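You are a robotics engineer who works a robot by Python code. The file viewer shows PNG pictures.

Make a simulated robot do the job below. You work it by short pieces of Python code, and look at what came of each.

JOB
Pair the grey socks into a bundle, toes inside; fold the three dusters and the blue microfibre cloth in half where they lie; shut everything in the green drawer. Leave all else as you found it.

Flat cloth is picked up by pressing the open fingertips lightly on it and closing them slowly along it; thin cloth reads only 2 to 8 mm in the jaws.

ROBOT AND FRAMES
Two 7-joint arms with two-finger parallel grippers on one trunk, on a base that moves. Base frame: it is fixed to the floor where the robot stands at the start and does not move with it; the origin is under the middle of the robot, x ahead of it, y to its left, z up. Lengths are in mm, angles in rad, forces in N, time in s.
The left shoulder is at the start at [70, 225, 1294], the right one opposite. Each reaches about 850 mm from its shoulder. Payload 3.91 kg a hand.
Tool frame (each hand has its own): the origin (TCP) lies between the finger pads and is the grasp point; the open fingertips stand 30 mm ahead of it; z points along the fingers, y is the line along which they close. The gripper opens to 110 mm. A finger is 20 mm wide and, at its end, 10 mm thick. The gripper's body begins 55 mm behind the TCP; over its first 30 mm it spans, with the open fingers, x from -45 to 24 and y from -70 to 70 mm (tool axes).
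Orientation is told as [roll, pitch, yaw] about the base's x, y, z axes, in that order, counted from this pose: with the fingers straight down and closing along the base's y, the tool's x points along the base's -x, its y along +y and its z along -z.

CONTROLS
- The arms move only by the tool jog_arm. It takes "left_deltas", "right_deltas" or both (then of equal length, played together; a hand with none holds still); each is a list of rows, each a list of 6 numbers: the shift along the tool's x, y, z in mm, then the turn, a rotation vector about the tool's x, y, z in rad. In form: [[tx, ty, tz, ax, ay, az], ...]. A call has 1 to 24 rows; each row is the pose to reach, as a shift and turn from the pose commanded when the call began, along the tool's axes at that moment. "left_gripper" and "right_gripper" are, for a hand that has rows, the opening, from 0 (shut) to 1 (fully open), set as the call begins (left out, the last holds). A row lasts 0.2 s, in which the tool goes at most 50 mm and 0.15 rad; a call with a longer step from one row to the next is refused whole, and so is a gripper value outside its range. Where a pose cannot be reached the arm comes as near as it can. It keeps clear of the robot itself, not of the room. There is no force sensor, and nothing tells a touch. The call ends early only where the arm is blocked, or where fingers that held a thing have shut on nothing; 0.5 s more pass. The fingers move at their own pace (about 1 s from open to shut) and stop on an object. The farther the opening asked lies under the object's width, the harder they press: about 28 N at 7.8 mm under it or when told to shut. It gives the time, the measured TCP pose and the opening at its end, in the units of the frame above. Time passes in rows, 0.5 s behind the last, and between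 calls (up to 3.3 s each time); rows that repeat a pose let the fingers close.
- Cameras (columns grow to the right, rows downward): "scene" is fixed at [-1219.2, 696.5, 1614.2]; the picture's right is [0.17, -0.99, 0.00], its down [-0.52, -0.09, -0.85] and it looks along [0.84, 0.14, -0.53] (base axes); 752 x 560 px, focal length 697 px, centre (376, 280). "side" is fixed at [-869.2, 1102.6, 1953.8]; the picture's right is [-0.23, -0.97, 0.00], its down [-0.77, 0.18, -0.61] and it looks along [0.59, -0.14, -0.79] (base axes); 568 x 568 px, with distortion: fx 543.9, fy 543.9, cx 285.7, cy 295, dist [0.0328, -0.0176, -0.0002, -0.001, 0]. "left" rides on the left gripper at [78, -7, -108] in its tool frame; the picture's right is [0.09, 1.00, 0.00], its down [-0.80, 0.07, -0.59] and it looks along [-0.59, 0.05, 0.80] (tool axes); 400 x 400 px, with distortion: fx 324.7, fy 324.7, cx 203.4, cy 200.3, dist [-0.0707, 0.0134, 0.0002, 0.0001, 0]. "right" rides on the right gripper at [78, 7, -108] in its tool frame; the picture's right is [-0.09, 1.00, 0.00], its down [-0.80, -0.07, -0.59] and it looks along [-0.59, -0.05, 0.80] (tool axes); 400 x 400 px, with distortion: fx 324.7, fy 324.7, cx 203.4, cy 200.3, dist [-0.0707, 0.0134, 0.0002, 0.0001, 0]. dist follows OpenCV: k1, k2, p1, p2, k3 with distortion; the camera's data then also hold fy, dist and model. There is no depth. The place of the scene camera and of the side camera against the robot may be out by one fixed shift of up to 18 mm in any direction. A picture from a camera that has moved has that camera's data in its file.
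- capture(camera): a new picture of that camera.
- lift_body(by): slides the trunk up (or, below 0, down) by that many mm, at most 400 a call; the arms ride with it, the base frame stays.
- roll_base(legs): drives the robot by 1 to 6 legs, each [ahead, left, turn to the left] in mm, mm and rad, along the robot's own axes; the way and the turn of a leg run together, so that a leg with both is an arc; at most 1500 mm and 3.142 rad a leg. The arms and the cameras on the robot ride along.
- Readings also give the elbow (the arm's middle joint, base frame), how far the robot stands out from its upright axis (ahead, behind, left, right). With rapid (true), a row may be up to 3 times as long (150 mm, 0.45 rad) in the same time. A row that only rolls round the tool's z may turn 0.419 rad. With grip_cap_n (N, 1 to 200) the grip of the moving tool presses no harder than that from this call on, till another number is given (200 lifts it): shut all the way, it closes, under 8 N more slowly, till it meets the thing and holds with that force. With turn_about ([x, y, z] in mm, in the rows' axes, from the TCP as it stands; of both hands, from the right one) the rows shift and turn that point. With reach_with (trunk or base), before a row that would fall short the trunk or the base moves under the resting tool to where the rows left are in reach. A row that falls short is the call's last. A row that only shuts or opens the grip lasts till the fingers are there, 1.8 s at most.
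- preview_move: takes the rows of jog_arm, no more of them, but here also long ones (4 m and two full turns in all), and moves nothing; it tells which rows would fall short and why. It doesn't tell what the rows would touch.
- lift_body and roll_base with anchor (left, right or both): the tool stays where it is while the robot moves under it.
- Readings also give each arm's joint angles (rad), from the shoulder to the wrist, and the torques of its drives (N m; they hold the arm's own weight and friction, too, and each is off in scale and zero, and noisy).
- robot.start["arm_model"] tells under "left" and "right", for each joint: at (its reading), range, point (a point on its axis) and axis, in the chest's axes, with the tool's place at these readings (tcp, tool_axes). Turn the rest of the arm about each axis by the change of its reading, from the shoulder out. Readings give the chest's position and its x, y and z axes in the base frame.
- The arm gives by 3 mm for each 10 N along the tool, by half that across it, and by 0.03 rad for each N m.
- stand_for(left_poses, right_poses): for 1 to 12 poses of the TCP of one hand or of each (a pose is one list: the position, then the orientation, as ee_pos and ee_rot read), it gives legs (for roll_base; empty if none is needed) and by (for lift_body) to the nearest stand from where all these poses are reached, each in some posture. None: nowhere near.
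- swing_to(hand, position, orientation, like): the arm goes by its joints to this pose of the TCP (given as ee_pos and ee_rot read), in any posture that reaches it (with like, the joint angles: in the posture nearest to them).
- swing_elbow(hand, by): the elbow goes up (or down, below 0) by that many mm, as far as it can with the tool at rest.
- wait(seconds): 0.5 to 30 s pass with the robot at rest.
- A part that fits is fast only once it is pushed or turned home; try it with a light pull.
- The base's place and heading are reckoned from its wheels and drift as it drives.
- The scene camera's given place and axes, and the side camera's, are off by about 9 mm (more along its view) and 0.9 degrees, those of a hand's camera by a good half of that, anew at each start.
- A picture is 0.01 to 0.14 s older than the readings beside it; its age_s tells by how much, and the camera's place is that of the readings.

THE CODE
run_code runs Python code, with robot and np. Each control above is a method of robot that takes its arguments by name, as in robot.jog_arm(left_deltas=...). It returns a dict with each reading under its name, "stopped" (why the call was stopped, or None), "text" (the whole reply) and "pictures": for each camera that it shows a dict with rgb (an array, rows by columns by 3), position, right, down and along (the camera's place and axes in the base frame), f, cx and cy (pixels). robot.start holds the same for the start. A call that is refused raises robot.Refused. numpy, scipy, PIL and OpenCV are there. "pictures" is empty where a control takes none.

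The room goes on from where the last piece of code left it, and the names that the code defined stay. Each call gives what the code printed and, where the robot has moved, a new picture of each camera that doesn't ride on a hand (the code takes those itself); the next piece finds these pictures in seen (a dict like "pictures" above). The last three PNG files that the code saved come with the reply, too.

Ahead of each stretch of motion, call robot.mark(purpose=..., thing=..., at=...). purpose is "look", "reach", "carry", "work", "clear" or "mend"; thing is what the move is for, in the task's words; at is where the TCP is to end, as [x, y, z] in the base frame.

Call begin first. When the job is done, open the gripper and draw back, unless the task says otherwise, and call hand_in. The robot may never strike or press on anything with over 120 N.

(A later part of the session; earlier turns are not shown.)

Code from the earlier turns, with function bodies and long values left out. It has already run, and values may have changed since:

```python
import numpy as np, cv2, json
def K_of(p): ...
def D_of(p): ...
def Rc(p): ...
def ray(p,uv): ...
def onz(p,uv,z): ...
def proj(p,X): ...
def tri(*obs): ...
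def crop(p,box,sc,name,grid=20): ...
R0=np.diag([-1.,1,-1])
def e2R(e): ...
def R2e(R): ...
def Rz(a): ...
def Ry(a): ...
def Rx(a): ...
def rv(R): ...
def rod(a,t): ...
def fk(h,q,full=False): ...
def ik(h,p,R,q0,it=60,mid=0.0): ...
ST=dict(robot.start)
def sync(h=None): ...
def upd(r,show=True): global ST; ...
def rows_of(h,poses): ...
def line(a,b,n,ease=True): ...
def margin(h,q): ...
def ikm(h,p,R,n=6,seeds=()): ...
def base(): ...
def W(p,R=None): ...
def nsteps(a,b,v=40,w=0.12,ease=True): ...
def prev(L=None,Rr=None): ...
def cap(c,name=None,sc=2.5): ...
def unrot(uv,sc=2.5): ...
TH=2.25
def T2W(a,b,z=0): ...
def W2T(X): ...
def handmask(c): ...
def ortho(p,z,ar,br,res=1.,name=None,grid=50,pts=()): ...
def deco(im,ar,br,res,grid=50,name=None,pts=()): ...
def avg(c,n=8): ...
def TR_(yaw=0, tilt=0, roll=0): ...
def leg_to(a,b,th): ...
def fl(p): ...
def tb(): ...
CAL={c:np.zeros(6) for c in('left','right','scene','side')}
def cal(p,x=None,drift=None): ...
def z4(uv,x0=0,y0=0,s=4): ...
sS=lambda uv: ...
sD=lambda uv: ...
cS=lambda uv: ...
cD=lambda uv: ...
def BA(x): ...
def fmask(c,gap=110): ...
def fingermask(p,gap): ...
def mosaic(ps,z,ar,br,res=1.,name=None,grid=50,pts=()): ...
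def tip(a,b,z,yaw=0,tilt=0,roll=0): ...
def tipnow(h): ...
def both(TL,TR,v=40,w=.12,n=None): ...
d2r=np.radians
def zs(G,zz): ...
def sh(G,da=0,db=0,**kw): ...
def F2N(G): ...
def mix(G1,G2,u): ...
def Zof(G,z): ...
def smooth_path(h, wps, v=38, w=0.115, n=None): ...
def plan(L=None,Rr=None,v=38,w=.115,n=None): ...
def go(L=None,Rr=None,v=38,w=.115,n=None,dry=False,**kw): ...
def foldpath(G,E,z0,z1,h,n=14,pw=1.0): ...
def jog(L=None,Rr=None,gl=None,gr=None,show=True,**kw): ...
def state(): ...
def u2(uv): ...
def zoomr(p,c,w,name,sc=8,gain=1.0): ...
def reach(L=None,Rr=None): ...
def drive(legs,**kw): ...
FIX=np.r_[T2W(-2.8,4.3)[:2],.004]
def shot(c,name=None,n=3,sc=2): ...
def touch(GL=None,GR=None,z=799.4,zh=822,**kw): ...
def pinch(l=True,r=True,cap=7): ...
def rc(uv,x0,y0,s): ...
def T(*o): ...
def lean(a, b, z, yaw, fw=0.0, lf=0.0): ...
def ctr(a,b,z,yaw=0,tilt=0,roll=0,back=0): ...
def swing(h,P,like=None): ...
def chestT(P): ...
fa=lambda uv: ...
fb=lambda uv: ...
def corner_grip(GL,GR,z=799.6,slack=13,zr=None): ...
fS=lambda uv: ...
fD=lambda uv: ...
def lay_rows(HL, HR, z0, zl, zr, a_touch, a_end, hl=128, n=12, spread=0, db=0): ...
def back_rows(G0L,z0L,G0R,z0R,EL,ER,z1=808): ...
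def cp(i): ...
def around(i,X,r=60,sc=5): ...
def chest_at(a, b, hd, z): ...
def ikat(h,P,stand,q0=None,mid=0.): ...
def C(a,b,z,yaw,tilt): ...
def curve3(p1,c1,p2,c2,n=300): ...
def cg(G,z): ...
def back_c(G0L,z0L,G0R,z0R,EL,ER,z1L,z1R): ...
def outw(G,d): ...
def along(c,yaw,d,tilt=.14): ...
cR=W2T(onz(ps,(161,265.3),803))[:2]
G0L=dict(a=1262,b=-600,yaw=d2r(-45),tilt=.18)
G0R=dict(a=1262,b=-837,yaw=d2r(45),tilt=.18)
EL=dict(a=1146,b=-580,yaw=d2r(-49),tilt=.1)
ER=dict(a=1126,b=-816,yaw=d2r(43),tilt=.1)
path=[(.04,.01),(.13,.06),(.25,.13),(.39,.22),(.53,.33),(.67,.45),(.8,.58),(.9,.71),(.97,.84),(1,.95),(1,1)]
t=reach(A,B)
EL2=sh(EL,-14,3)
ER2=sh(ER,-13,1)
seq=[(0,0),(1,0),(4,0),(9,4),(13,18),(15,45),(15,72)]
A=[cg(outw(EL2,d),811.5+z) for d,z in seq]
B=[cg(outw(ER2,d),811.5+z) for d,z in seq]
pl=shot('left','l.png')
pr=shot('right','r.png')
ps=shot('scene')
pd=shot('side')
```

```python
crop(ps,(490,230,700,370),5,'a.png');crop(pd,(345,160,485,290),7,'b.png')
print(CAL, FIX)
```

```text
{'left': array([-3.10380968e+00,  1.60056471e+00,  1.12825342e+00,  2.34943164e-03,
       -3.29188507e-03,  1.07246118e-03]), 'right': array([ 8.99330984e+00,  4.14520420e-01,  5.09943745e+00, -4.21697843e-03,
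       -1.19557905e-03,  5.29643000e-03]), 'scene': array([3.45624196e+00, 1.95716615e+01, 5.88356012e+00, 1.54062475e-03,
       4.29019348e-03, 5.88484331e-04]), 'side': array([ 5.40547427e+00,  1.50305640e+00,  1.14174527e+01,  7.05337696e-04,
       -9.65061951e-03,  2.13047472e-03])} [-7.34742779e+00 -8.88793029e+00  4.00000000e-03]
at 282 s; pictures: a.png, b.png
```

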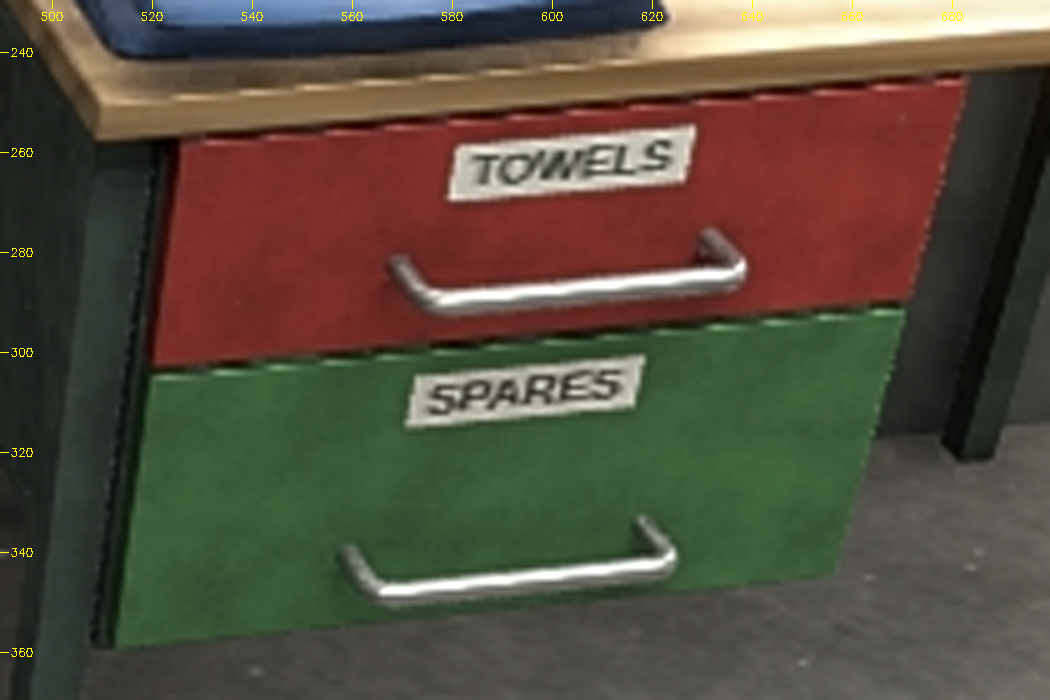

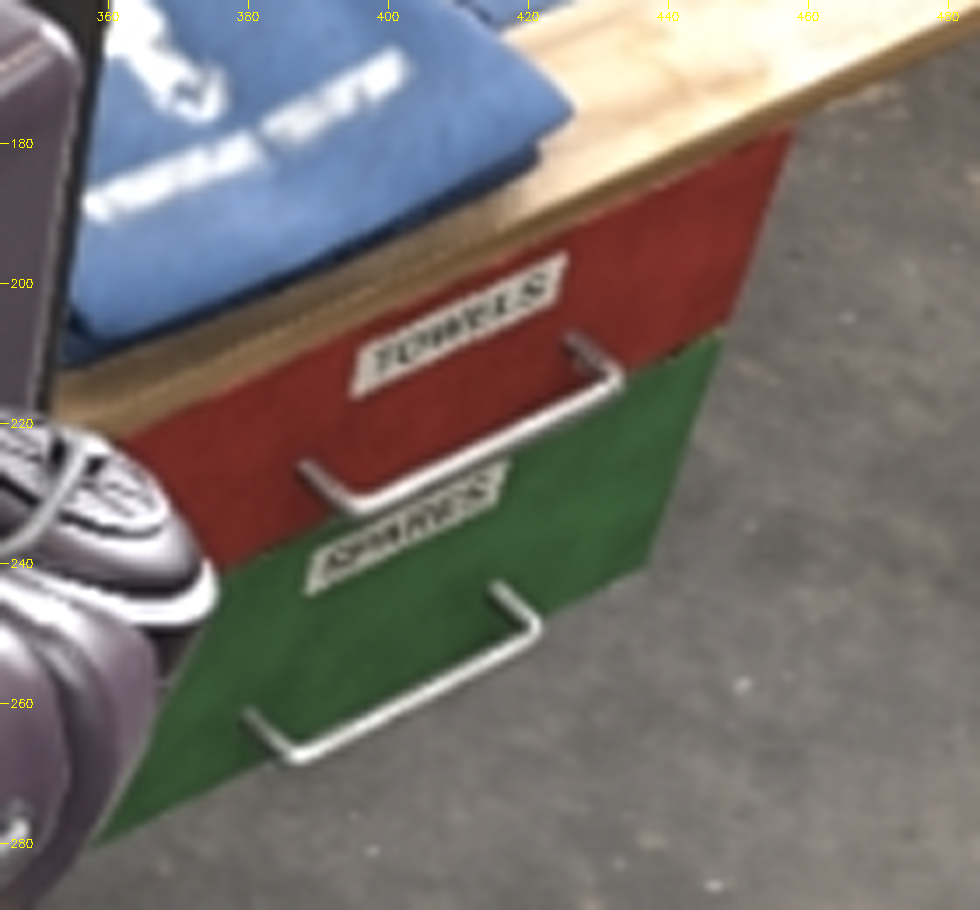

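```python
S=lambda q:(ps,z4(q,490,230,5));Dd=lambda q:(pd,z4(q,345,160,7))
DP={}
for n,q1,q2 in[('BL',(115,648),(92,850)),('BR',(835,573),(646,568)),('TR',(904,311),(723,334)),('rootL',(346,551),(248,711)),('rootR',(644,521),(495,586)),('barL',(380,595),(295,757)),('barR',(672,562),(539,627)),('redbarL',(432,304),(355,506)),('redbarR',(742,272),(620,380))]:
    X,e=tri(S(q1),Dd(q2));DP[n]=W2T(X);print(n,W2T(X).round(1),e)
for k1,k2 in[('BL','BR'),('rootL','rootR'),('barL','barR'),('redbarL','redbarR')]:
    d=DP[k2]-DP[k1];print(k1,np.linalg.norm(d).round(1),np.degrees(np.arctan2(d[1],d[0])).round(1))
print(W2T(onz(ps,z4((100,107),490,230,5),801)),W2T(onz(ps,z4((1050,27),490,230,5),801)),W2T(onz(pd,(559,132),801)),W2T(onz(pd,z4((60,385),345,160,7),801)),W2T(onz(pd,z4((975,15),345,160,7),801)))
```

```text
BL [ 324.6 -514.2  495.5] [12.1, 12.1]
BR [ -49.3 -397.6  472.9] [1.0, 1.0]
TR [ -52.7 -399.7  635.8] [0.2, 0.2]
rootL [ 206.5 -494.2  518.7] [1.2, 1.2]
rootR [  54.4 -440.3  517.3] [0.2, 0.2]
barL [ 213.2 -461.5  514.4] [0.3, 0.3]
barR [  65.  -409.3  515.8] [1.0, 1.0]
redbarL [ 211.3 -462.9  688. ] [0.8, 0.8]
redbarR [  69.4 -405.5  693.8] [0.2, 0.2]
BL 392.3 162.7
rootL 161.4 160.5
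barL 157.1 160.6
redbarL 153.2 158.0
[ 366.08627452 -538.22718992  801.        ] [ -77.03413796 -379.8493656   801.        ] [-436.58592111 -224.85673327  801.        ] [ 333.02467057 -557.26681725  801.        ] [-133.42141785 -357.77756315  801.        ]
at 282 s; pictures: none, as the robot has not moved
```

```python
robot.mark(purpose='reach',thing='grey sock bundle',at=C(1135,153,900,-90,0)[0].round().tolist())
drive([leg_to(660,-120,TH+.1)])
ok=go([C(1125,100,905,-72,.05),C(1135,160,905,-90,0)],None,gl=1.0)
if ok:
    pl=shot('left','l.png');pr=shot('right','r.png');ps=shot('scene');pd=shot('side')
    mosaic([pl],815,(1020,1260),(20,300),.3,'m.png',grid=20)
```

```text
t 284.6 stopped None base [ 664.4 -119. ] 0.091 chestz 1183.8
  left tip [1104.8  -21.9  883.4] low 882.4 gap 47.8 q [2.07, 0.36, -2.18, 1.94, -0.95, 0.22, 2.42] err [ 0. -0.  0.] 0.0
  right tip [1153.8 -276.8  882.1] low 881.1 gap 48.0 q [1.99, 0.82, -2.13, 1.92, -1.14, 0.17, 1.71] err [ 0. -0.  0.] 0.0
t 287.8 stopped None base [ 664.2 -118.7] 0.091 chestz 1184.3
  left tip [1135.4  161.2  904.7] low 904.4 gap 110.0 q [2.09, 0.74, -2.24, 1.78, -1.2, 0.3, 0.88] err [ 0.3  1.3 -0.3] 0.005
  right tip [1153.4 -274.4  882.8] low 881.8 gap 48.0 q [1.99, 0.82, -2.13, 1.92, -1.14, 0.17, 1.71] err [-0.5  2.4  0.7] 0.002
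pic 209 left
pic 210 right
pic 211 scene
pic 212 side
at 288 s; pictures: scene, side, l.png, r.png, m.png
```

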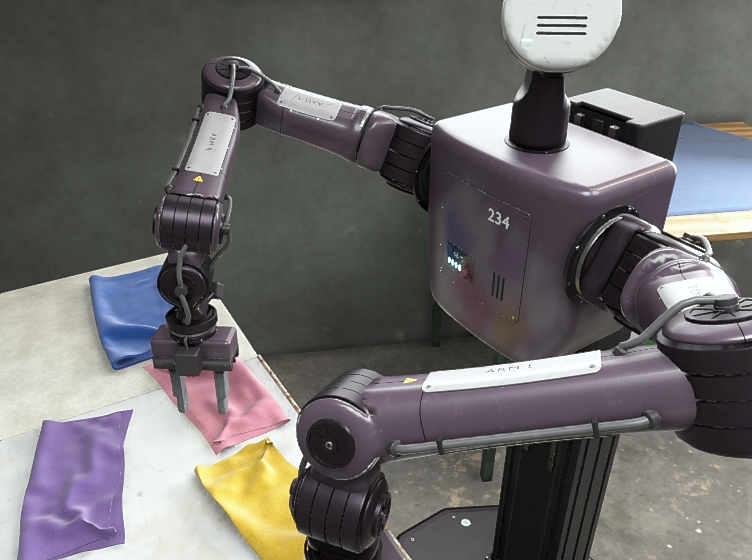

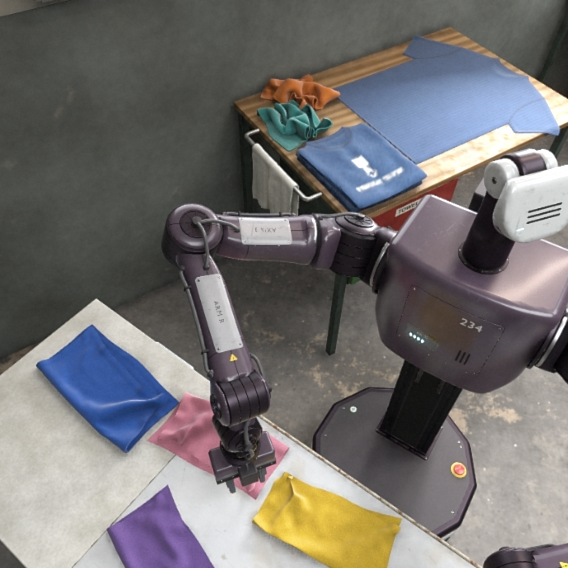

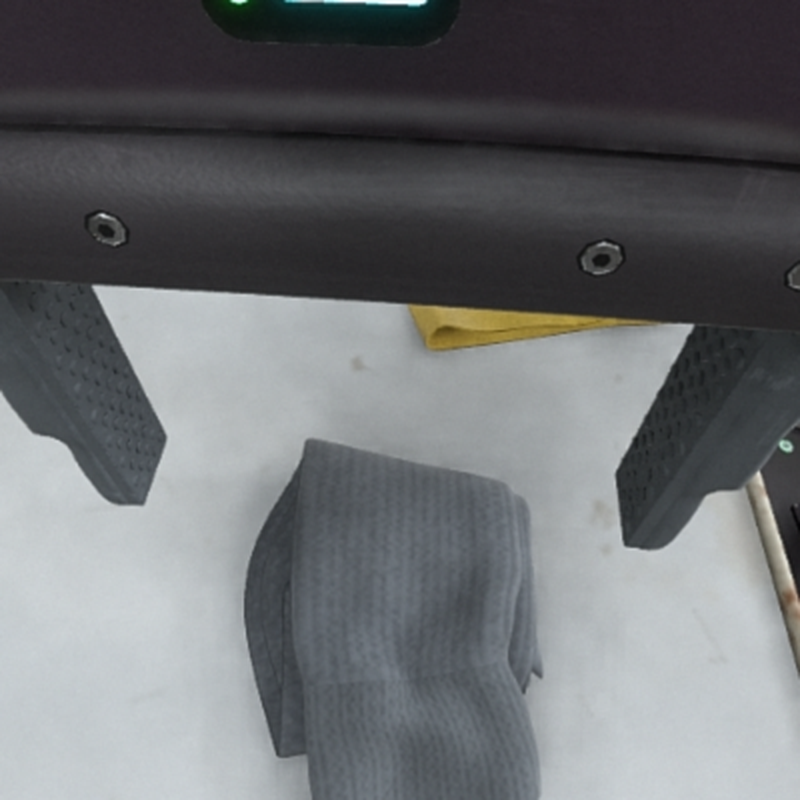

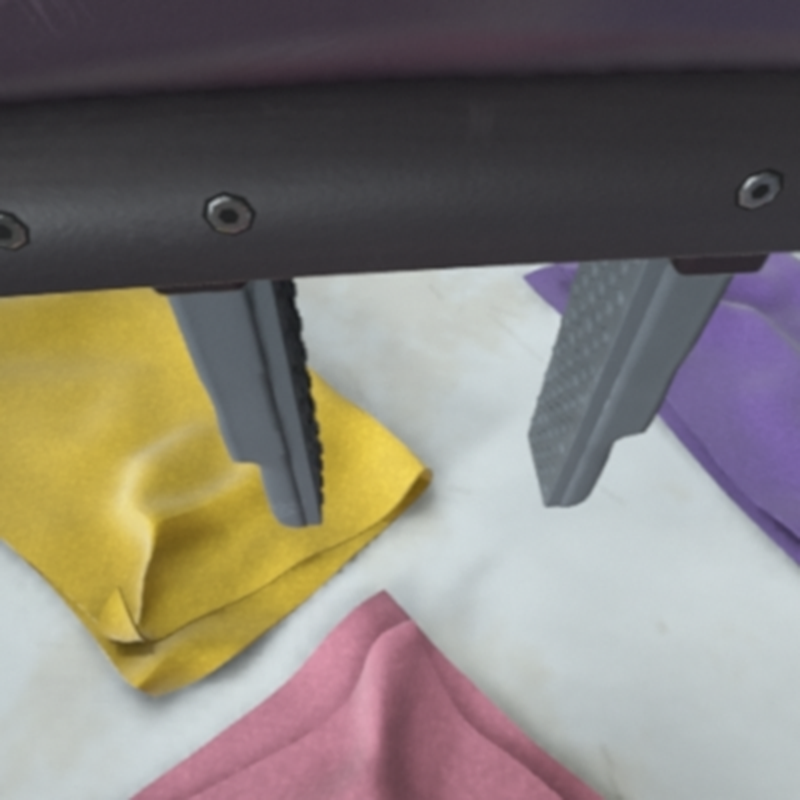

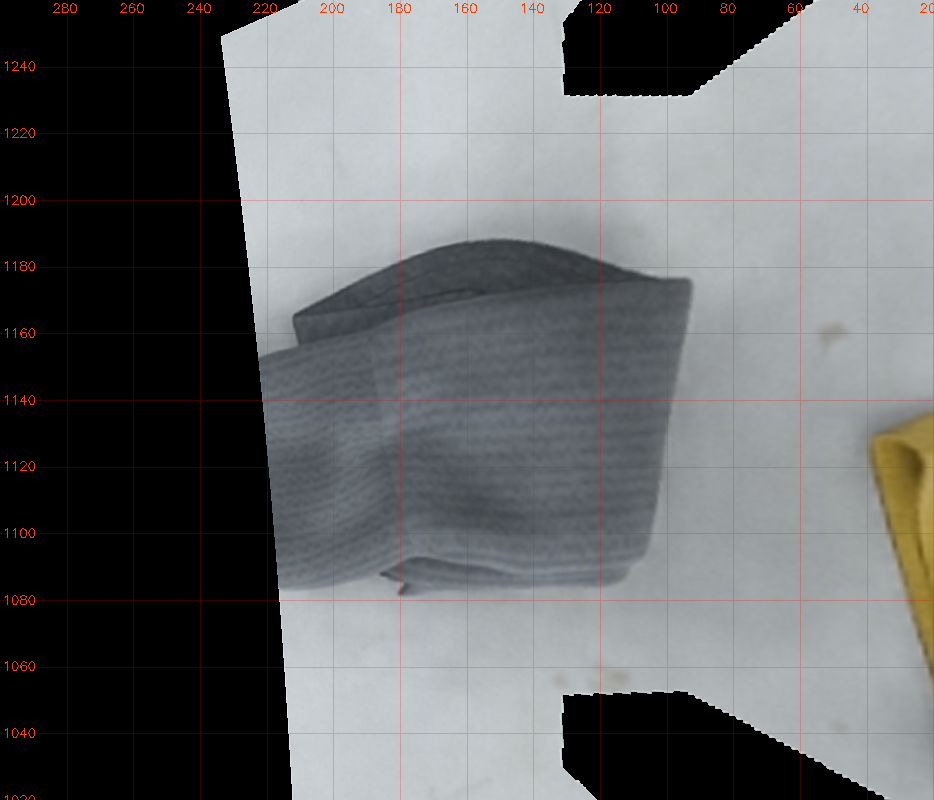

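```python
robot.mark(purpose='reach',thing='grey sock bundle',at=C(1135.5,162,802.5,-90,0)[0].round().tolist())
A=[C(1135.5,162,z,-90,0) for z in(892,865,840,822,810,804,802.5)]
jog(A,None)
pl=shot('left','a.png')
```

```text
t 289.7 stopped None base [ 664.2 -118.7] 0.091 chestz 1183.1
  left tip [1135.9  162.9  802.1] low 801.8 gap 110.0 q [1.8, 0.74, -2.18, 1.68, -1.1, 0.12, 0.83] err [ 0.3  1.  -0.4] 0.005
  right tip [1153.3 -274.5  882.9] low 881.9 gap 48.0 q [2.0, 0.82, -2.13, 1.92, -1.14, 0.17, 1.71] err [-0.5  2.4  0.8] 0.002
pic 213 left
at 290 s; pictures: scene, side, a.png
```

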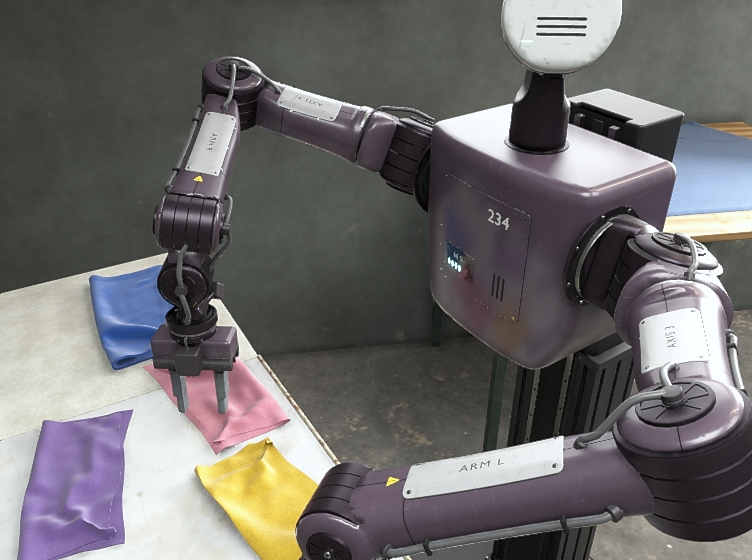

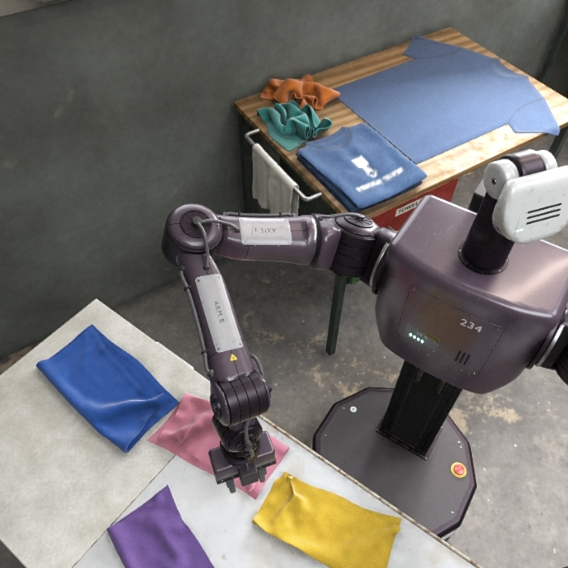

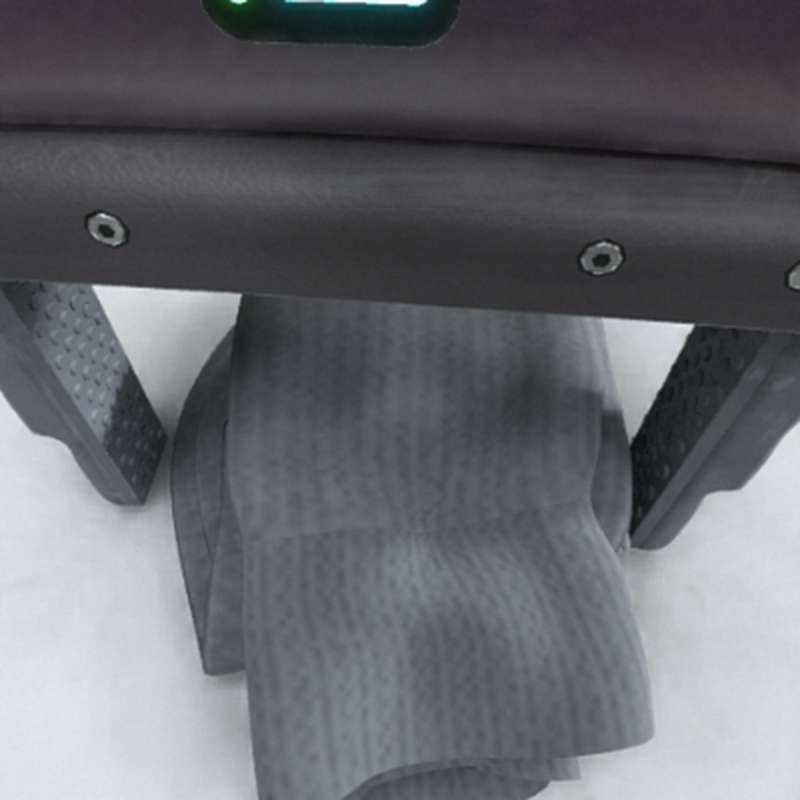

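```python
pinch(True,False,cap=6)
pl=shot('left','a.png')
```

```text
t 295.3 stopped None base [ 664.2 -118.7] 0.091 chestz 1183.2
  left tip [1135.6  163.1  802.2] low 802.2 gap 36.2 q [1.79, 0.73, -2.17, 1.67, -1.1, 0.11, 0.83] err [ 0.1  1.  -0.3] 0.003
  right tip [1153.4 -274.4  882.8] low 881.8 gap 48.0 q [2.0, 0.82, -2.13, 1.92, -1.14, 0.17, 1.71] err [-0.5  2.4  0.7] 0.002
pic 214 left
at 297 s; pictures: scene, side, a.png
```

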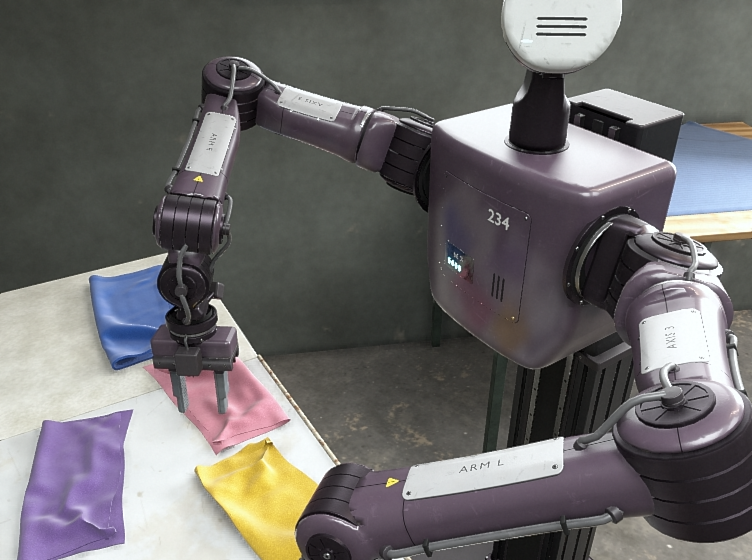

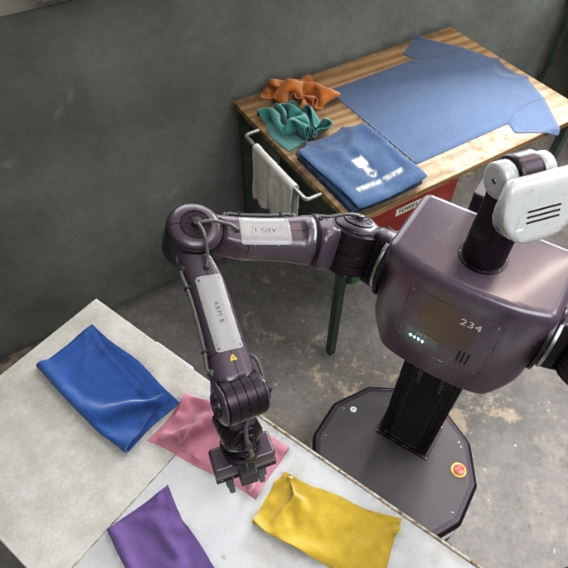

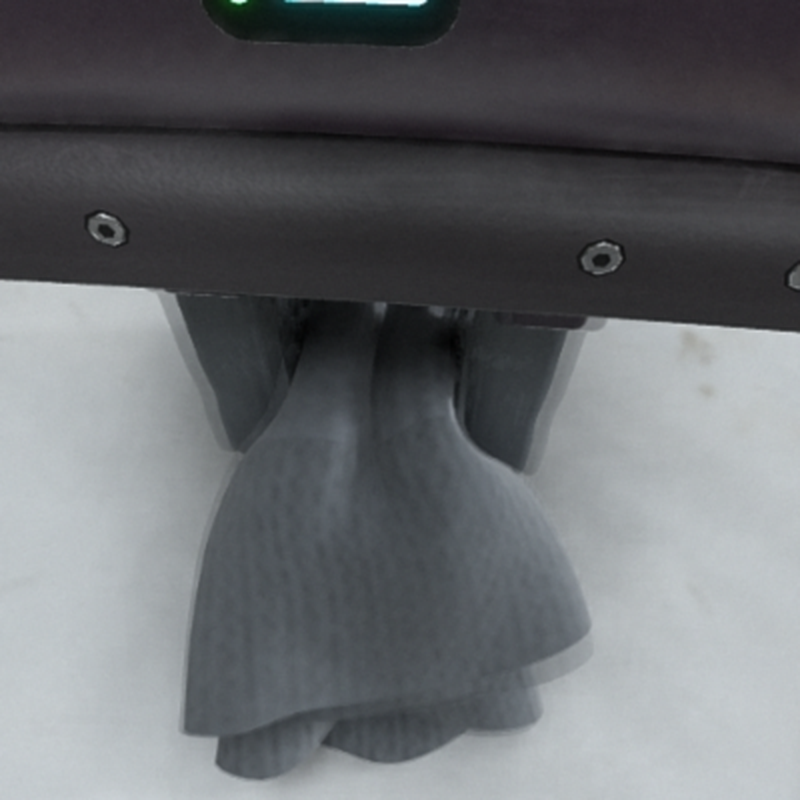

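```python
robot.mark(purpose='carry',thing='grey sock bundle',at=C(1090,150,930,-80,0)[0].round().tolist())
ok=go([C(1135,162,830,-90,0),C(1100,150,930,-84,0)],None,v=30)
pl=shot('left','a.png')
```

```text
t 298.2 stopped None base [ 664.2 -118.7] 0.091 chestz 1182.9
  left tip [1100.8  151.3  930.3] low 930.3 gap 24.8 q [2.11, 0.83, -2.12, 1.92, -1.32, 0.29, 1.04] err [0.8 1.3 0.3] 0.002
  right tip [1153.4 -274.4  882.8] low 881.8 gap 48.0 q [2.0, 0.82, -2.13, 1.92, -1.15, 0.17, 1.71] err [-0.5  2.4  0.7] 0.002
pic 215 left
at 298 s; pictures: scene, side, a.png
```

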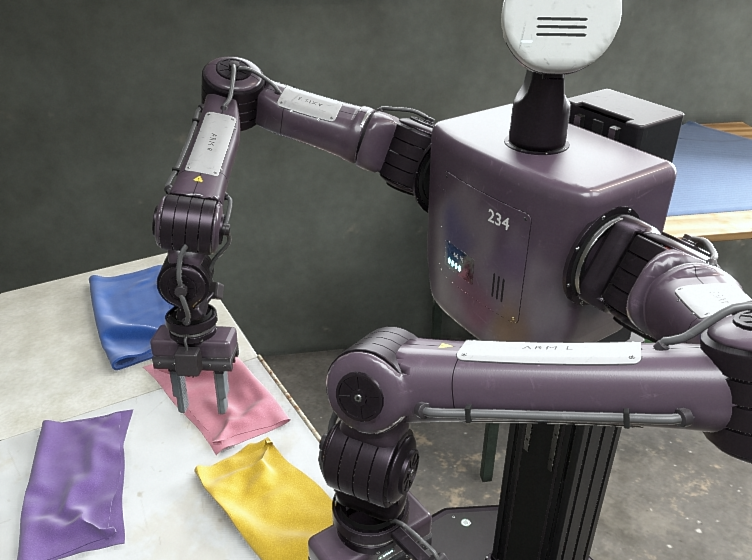

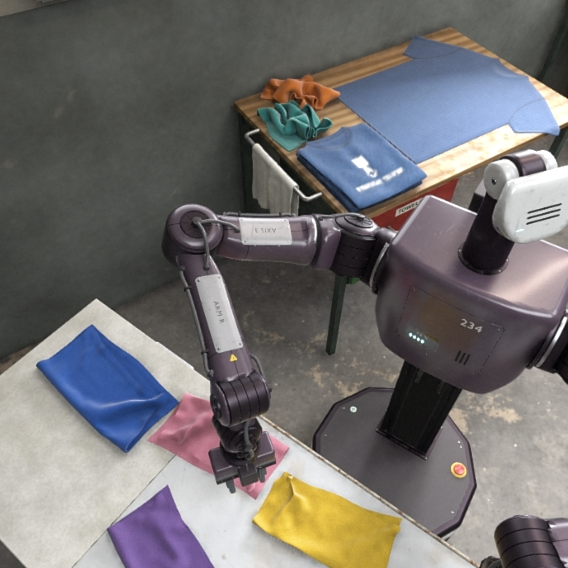

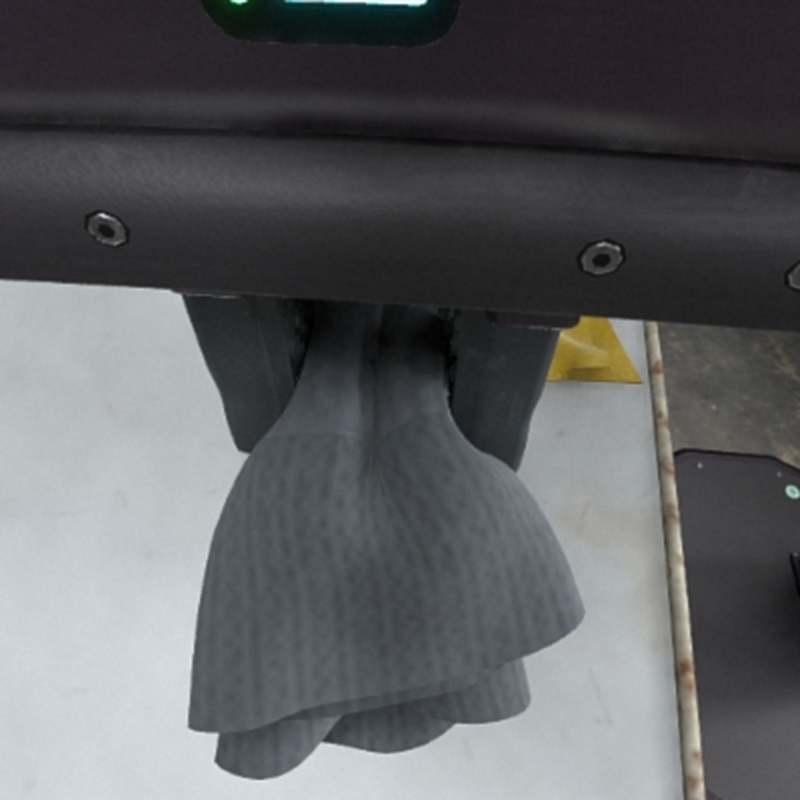

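```python
DO=np.array([130.5,-467.]);HD=d2r(-109.4)
def dab(x,y): return DO-x*np.array([np.cos(HD),np.sin(HD)])+y*np.array([-np.sin(HD),np.cos(HD)])
def toD(X):
    t=W2T(np.array(X,float));d=t[:2]-DO;return np.array([-(d@[np.cos(HD),np.sin(HD)]),d@[-np.sin(HD),np.cos(HD)],t[2]])
def Dp(x,y,z,yaw=0,fw=0,lf=0,tilt=0,back=0):
    # fingertip centre (less back) at drawer coords; yaw in degrees from the heading into the desk
    R=Rz(TH+HD)@Rx(lf)@Ry(-fw)@Rz(d2r(yaw))@Ry(-tilt)@R0
    return (T2W(*dab(x,y),z)-(30-back)*R[:,2],R)
def ik2(h,P,st,q0):
    best=None
    c,Cc=chest_at(*st)
    q=np.array(q0,float);p0,R0q=fk(h,q);tgt=(Cc.T@(P[0]-c),Cc.T@P[1])
    for w in line((p0,R0q),tgt,14,False): q,e,r=ik(h,w[0],w[1],q,25)
    return q,e,r
for Dd_,yy,zt in[(580,40,1184),(560,60,1184),(600,0,1100),(600,40,1100),(620,40,1050)]:
    st=(*dab(Dd_,yy),HD,zt);print(Dd_,yy,zt,np.round(st[:2]))
    q=ST['right_joint angles']
    for nm,P in[('pre',Dp(110,0,560,90,1.0)),('grip',Dp(33,0,516,90,1.0,back=16)),('200',Dp(233,0,516,90,1.0,back=16)),('330',Dp(363,0,516,90,.9,back=16)),('lay',Dp(270,-95,485,45,tilt=.14)),('touch',Dp(130,-95,600,45,tilt=.14))]:
        q,e,r=ik2('right',P,st,q);print('  ',nm,round(e,1),round(r,2),q.round(2))
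r=robot.stand_for(right_poses=[[*Dp(x,0,516,90,1.0,back=16)[0],*R2e(Dp(x,0,516,90,1.0,back=16)[1])] for x in(33,200,350)]) if 'R2e' in globals() else None
print(r and {k:v for k,v in r.items() if k!='pictures'})
```

```text
580 40 1184 [361.  67.]
   pre 0.1 0.0 [ 0.9   0.05 -2.53  1.13  0.25 -1.18  0.73]
   grip 0.2 0.0 [ 0.56 -0.22 -2.51  0.16  0.11 -0.64  0.84]
   200 0.0 0.0 [ 0.53  0.02 -2.54  0.89  0.78 -1.17  0.29]
   330 0.1 0.0 [ 0.29  0.03 -2.54  0.91  1.19 -1.19 -0.09]
   lay 0.0 0.0 [ 0.18  0.58 -1.11  1.37 -0.47 -0.72  0.75]
   touch 0.2 0.0 [ 0.42  0.5  -0.83  1.36 -1.04 -0.81  0.95]
560 60 1184 [373.  41.]
   pre 0.2 0.0 [ 0.84  0.14 -2.51  1.17  0.56 -1.17  0.43]
   grip 0.0 0.0 [ 0.64 -0.04 -2.35  0.5   0.31 -0.76  0.59]
   200 0.0 0.0 [ 0.48  0.07 -2.54  0.9   0.94 -1.15  0.16]
   330 0.1 0.0 [ 0.24  0.07 -2.54  0.9   1.29 -1.15 -0.16]
   lay 0.0 0.0 [ 0.2   0.67 -1.23  1.43 -0.43 -0.67  0.82]
   touch 0.2 0.0 [ 0.45  0.62 -0.96  1.45 -1.01 -0.72  1.05]
600 0 1100 [330.  99.]
   pre 0.1 0.0 [ 1.22 -0.18 -2.54  1.34 -0.73 -1.16  1.68]
   grip 0.2 0.0 [ 1.03 -0.15 -2.54  0.86 -0.23 -0.91  1.14]
   200 0.2 0.0 [ 0.94 -0.08 -2.53  1.36 -0.28 -1.45  1.23]
   330 0.1 0.0 [ 0.77 -0.07 -2.51  1.5  -0.29 -1.65  1.23]
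   lay 0.0 0.0 [ 0.7   0.63 -1.64  1.62 -0.74 -0.69  1.44]
   touch 0.2 0.0 [ 0.97  0.55 -1.42  1.5  -1.18 -0.49  1.56]
600 40 1100 [368.  86.]
   pre 0.1 0.0 [ 1.24 -0.   -2.54  1.46 -0.44 -1.24  1.39]
   grip 0.2 0.0 [ 1.06 -0.03 -2.54  0.98 -0.11 -0.94  1.05]
   200 0.0 0.0 [ 0.72  0.13 -2.53  1.28  1.13 -1.28 -0.11]
   330 18.2 0.07 [ 0.51  0.12 -2.54  1.33  1.44 -1.27 -0.42]
   lay 0.0 0.0 [-0.03  0.56 -0.68  1.65 -0.75 -0.96  0.7 ]
   touch 0.0 0.0 [ 0.48  0.45 -0.65  1.47 -1.44 -0.9   1.2 ]
620 40 1050 [374. 105.]
   pre 0.0 0.0 [ 1.39 -0.04 -2.51  1.57 -0.72 -1.18  1.66]
   grip 0.1 0.0 [ 1.24 -0.02 -2.54  1.15 -0.26 -0.95  1.19]
   200 0.3 0.0 [ 1.12  0.05 -2.51  1.62 -0.32 -1.49  1.26]
   330 0.1 0.0 [ 0.93  0.08 -2.49  1.77 -0.33 -1.71  1.24]
   lay 0.0 0.0 [ 0.76  0.79 -1.56  1.77 -0.88 -0.64  1.49]
   touch 0.3 0.0 [ 1.06  0.66 -1.37  1.57 -1.28 -0.41  1.57]
{'stopped': None, 'text': 'legs: [[-225.0, 300.0, 0.0]]\nby: -200.0', 'legs': [[-225.0, 300.0, 0.0]], 'by': -200.0}
at 298 s; pictures: scene, side
```

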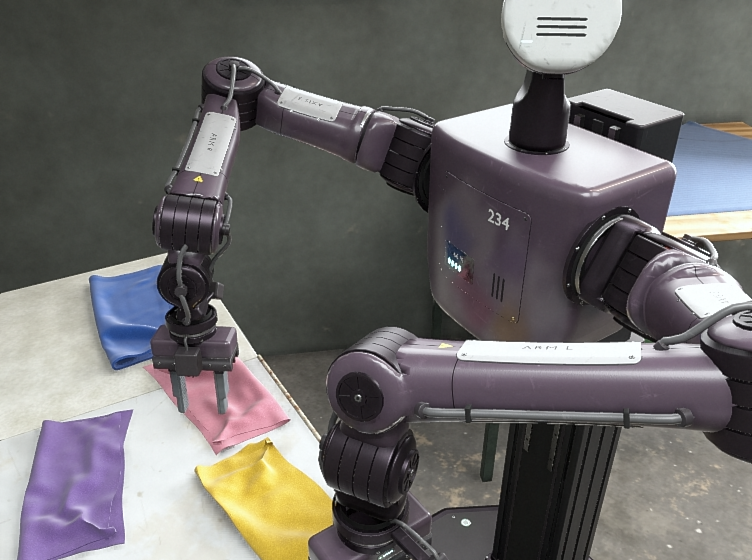

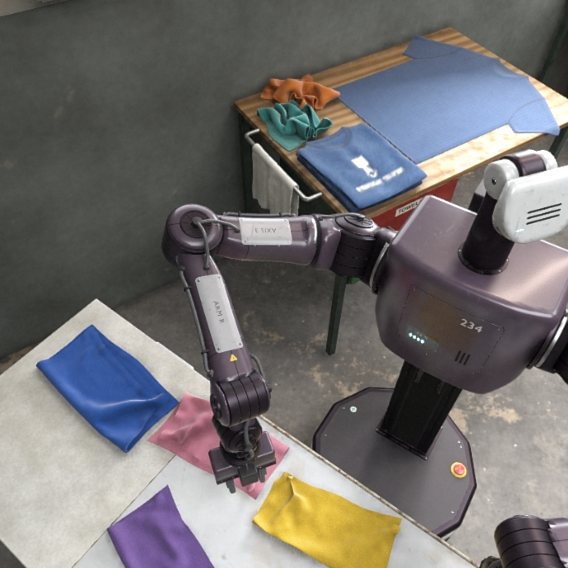

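```python
robot.mark(purpose='reach',thing='green drawer handle',at=Dp(33,0,516,90,1.0,back=16)[0].round().tolist())
drive([leg_to(*dab(600,40),TH+HD)])
r=robot.lift_body(by=-85);upd(r,False);sync();state()
def dstate():
    B=base();print(' D base',toD([B[0],B[1],0])[:2].round(1),round(B[2]-TH-HD,3),end=' ')
    for h in('left','right'):
        P=(np.array(ST[h+'_ee_pos']),e2R(ST[h+'_ee_rot']));print(h,toD(P[0]+30*P[1][:,2]).round(1),'elbow',toD(ST[h+'_elbow']).round(0),end=' ')
    print()
dstate()
pl=shot('left','l.png');pr=shot('right','r.png');ps=shot('scene');pd=shot('side')
```

```text
t 303.7 stopped None base [370.5  81.2] -1.874 chestz 1182.9
  left tip [ 454.  -425.5  929.2] low 929.2 gap 20.6 q [2.11, 0.83, -2.12, 1.92, -1.32, 0.29, 1.04] err [ 0. -0.  0.] 0.0
  right tip [  40.2 -310.2  882.5] low 881.5 gap 48.0 q [1.99, 0.82, -2.13, 1.92, -1.14, 0.17, 1.71] err [ 0. -0.  0.] 0.0
EXTRA {'cut short': 'leg 1'}
t 305.3 stopped None base [370.5  81.1] -1.874 chestz 1098.5
  left tip [ 454.5 -424.5  845.6] low 845.6 gap 20.6 q [2.11, 0.83, -2.12, 1.92, -1.32, 0.29, 1.04] err [ 0. -0.  0.] 0.0
  right tip [  40.4 -309.6  798.7] low 797.7 gap 48.0 q [2.0, 0.82, -2.13, 1.91, -1.14, 0.17, 1.71] err [ 0. -0.  0.] 0.0
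 D base [596.7  44.3] 0.035 left [147.7 291.5 845.6] elbow [ 353.  489. 1201.] right [ 118.5 -137.2  798.7] elbow [ 310. -376. 1179.] 
pic 216 left
pic 217 right
pic 218 scene
pic 219 side
at 305 s; pictures: scene, side, l.png, r.png
```

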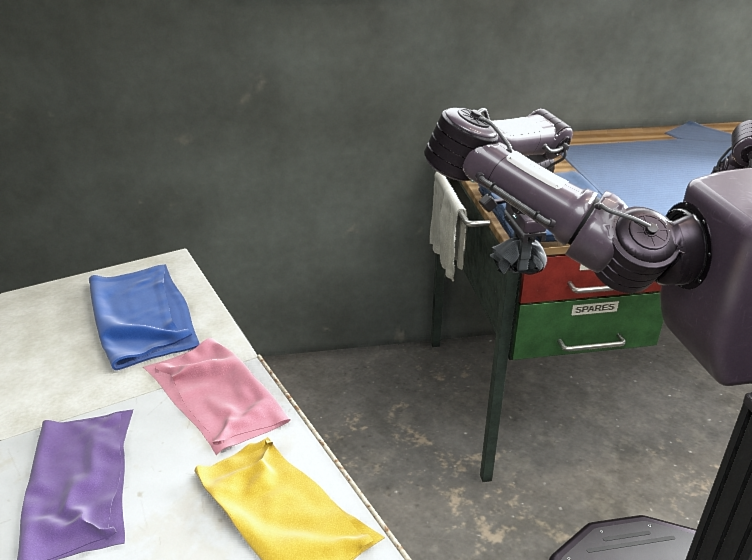

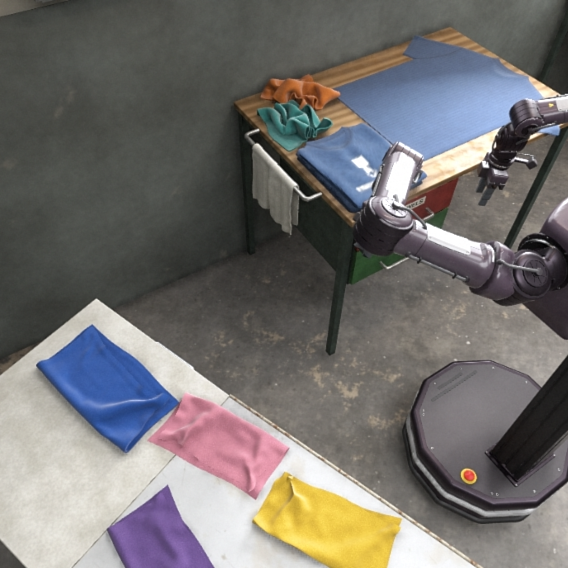

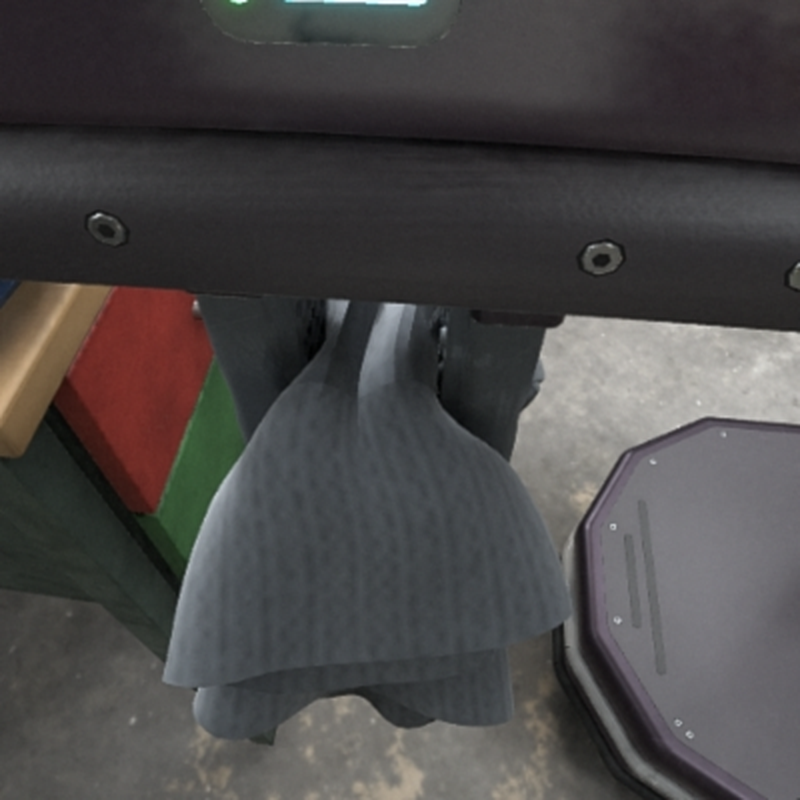

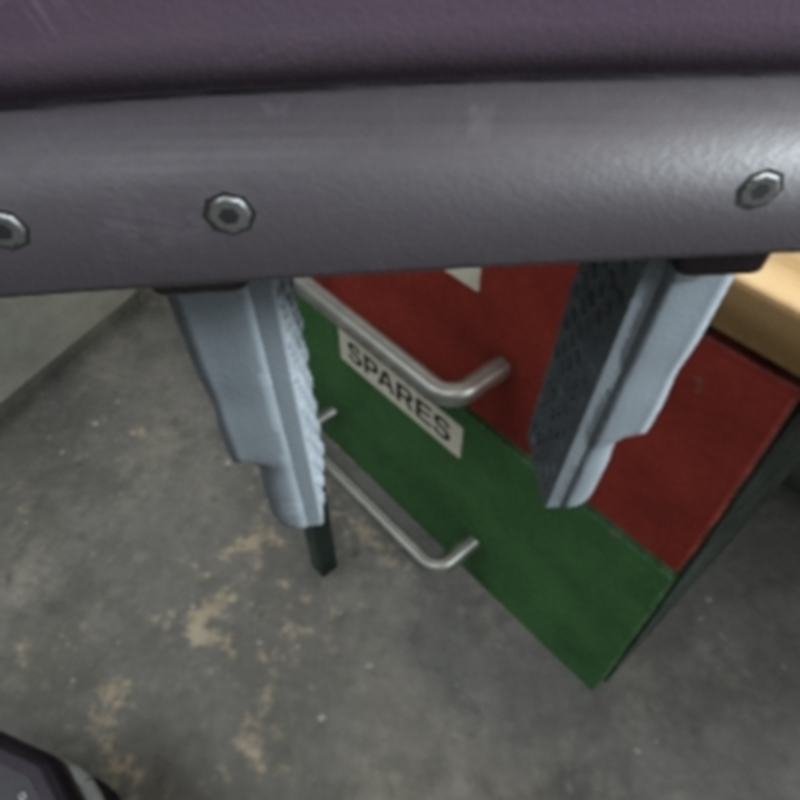

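```python
crop(ps,(465,180,585,300),7,'a.png')
def onx(p,uv,x):
    o,d=ray(p,uv);o2=toD(o);d2=toD(o+d)-o2;return o2+d2*(x-o2[0])/d2[0]
def onzD(p,uv,z): return toD(onz(p,uv,z))
for n,q,z in[('BR',(593,689),470),('TR',(673,573),636),('rootR',(474,545),517),('rootL',(333,413),517),('barR',(437,563),516),('barmid',(360,495),516),('redbarR',(452,395),691),('redroot',(503,368),691)]:
    print(n,onzD(pr,u2(q),z).round(1))
for k in DP: print(k,toD(T2W(*DP[k])).round(1))
```

```text
BR [ -11.9 -176.5  470. ]
TR [ -14.3 -175.3  636. ]
rootR [ -6.1 -61.  517. ]
rootL [ -3.1 101.1 517. ]
barR [ 22.7 -54.1 516. ]
barmid [ 28.9  24.  516. ]
redbarR [ 24.6 -55.1 691. ]
redroot [ -7.6 -58.4 691. ]
BL [ 19.9 198.8 495.5]
BR [   5.8 -192.6  472.9]
TR [   2.6 -195.1  635.8]
rootL [-4.000e-01  8.070e+01  5.187e+02]
rootR [-1.000e-01 -8.070e+01  5.173e+02]
barL [ 32.6  76.2 514.4]
barR [ 32.7 -80.9 515.8]
redbarL [ 30.7  74.9 688. ]
redbarR [ 37.7 -78.1 693.8]
at 305 s; pictures: a.png
```

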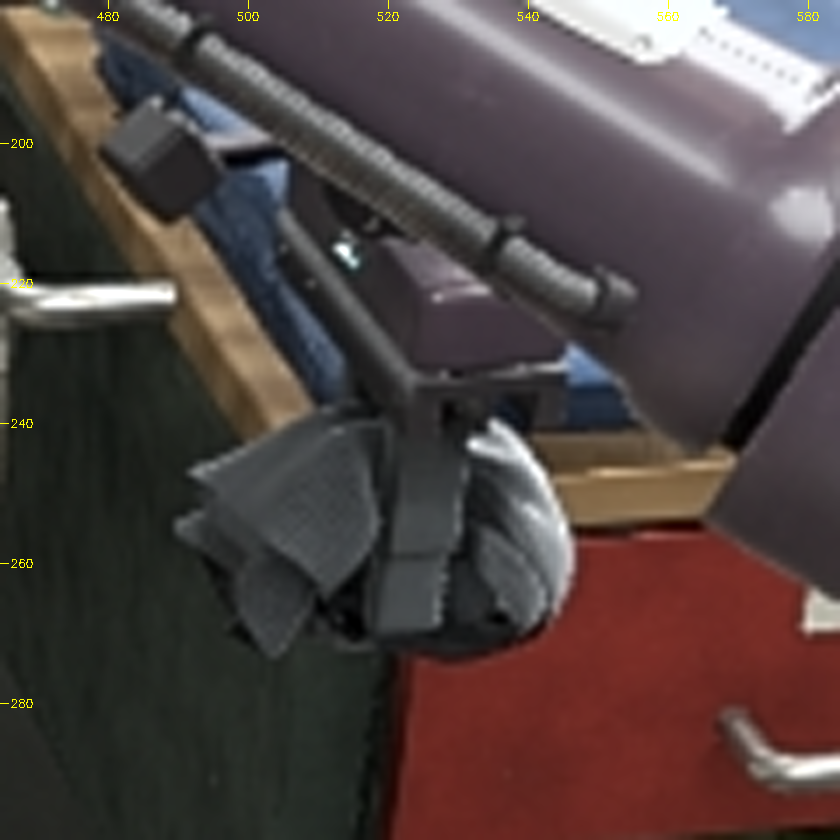

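```python
ok=go(None,[Dp(125,-70,690,68,.5),Dp(105,22,566,90,1.0)],gr=34/110,v=36,w=.115)
if ok:
    dstate();pr2=shot('right','r.png')
```

```text
t 308.8 stopped None base [370.5  81.1] -1.874 chestz 1098.1
  left tip [ 454.5 -425.   844.2] low 844.2 gap 20.6 q [2.11, 0.83, -2.12, 1.92, -1.32, 0.29, 1.04] err [ 0.  -0.4 -1.4] 0.0
  right tip [ 185.2 -376.5  565. ] low 546.5 gap 34.0 q [1.24, -0.01, -2.5, 1.46, -0.57, -1.24, 1.52] err [-1.  -1.2 -1. ] 0.002
 D base [596.7  44.3] 0.035 left [147.3 291.6 844.2] elbow [ 352.  489. 1200.] right [103.6  21.5 565. ] elbow [ 242. -151.  987.] 
pic 220 right
at 309 s; pictures: scene, side, r.png
```

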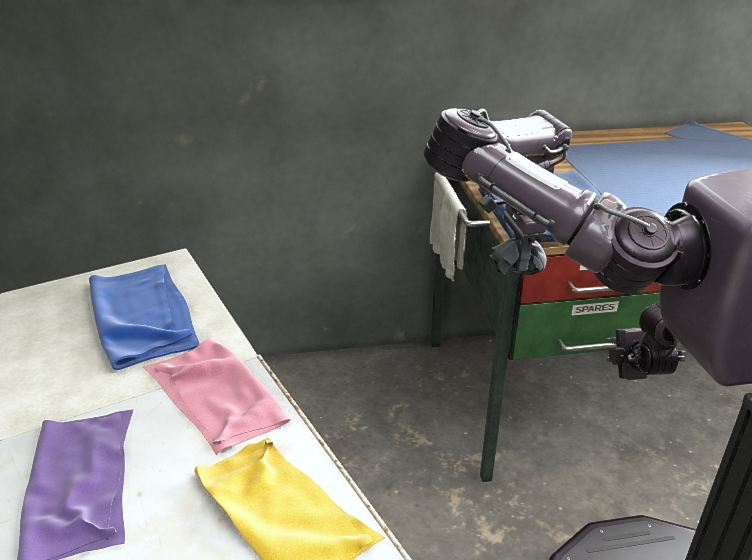

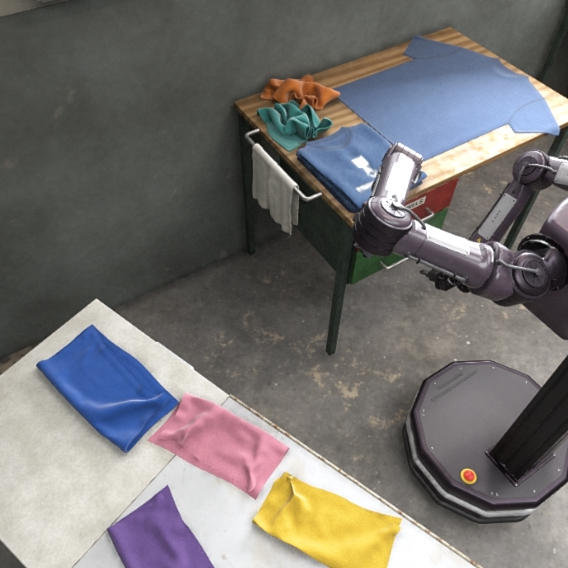

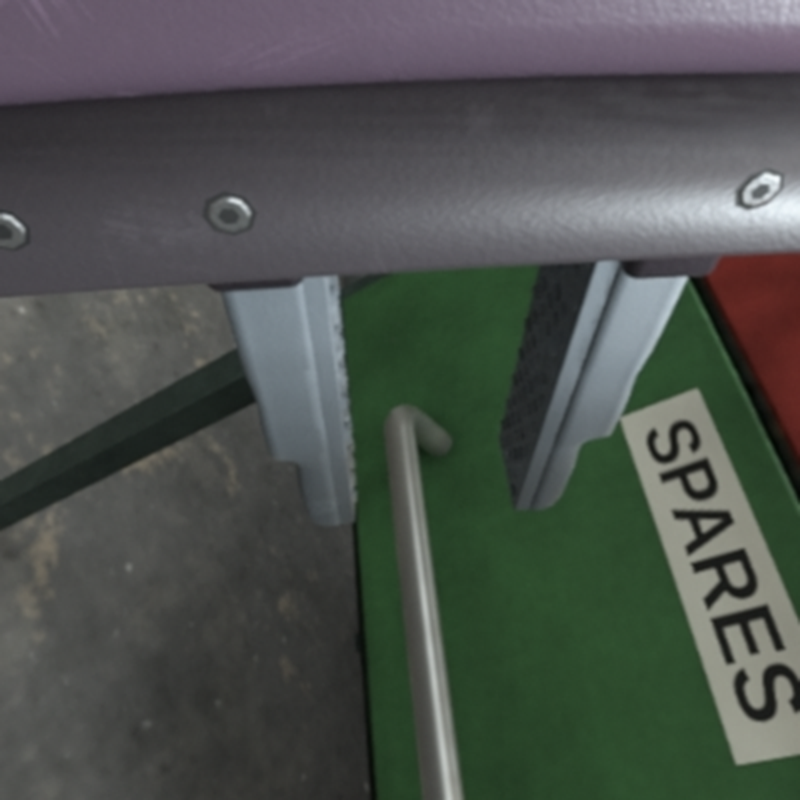

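```python
def planeof(p,q1,q2):
    o,d1=ray(p,u2(q1));_,d2=ray(p,u2(q2));n=np.cross(d1,d2);return o,n/np.linalg.norm(n)
o,n=planeof(pr,(335,469),(421,555))
for q in[(402,432),(420,600),(442,795)]:
    o2,d=ray(pr2,u2(q));X=o2+d*((o-o2)@n)/(d@n);print('bar',toD(X).round(1))
for n_,q1,q2 in[('labBR',(459,458),(737,765)),('labBL',(340,357),(621,418)),('rootL',(333,413),(440,442))]:
    X,e=tri((pr,u2(q1)),(pr2,u2(q2)));print(n_,toD(X).round(1),e)
o,n=planeof(pr,(470,572),(593,689))
for q in[(357,530),(375,795)]:
    o2,d=ray(pr2,u2(q));X=o2+d*((o-o2)@n)/(d@n);print('bottom edge',toD(X).round(1))
```

```text
bar [ 30.8  91.1 518.7]
bar [ 28.8  22.7 517.2]
bar [ 27.3 -37.3 516.4]
labBR [ -5.1 -39.2 596.8] [0.7, 0.7]
labBL [ -2.1  81.  597.3] [0.3, 0.3]
rootL [ -1.8 100.6 519.5] [1.1, 1.1]
bottom edge [ -6.1  76.4 469.6]
bottom edge [ -9.2 -31.4 468.2]
at 309 s; pictures: none, as the robot has not moved
```

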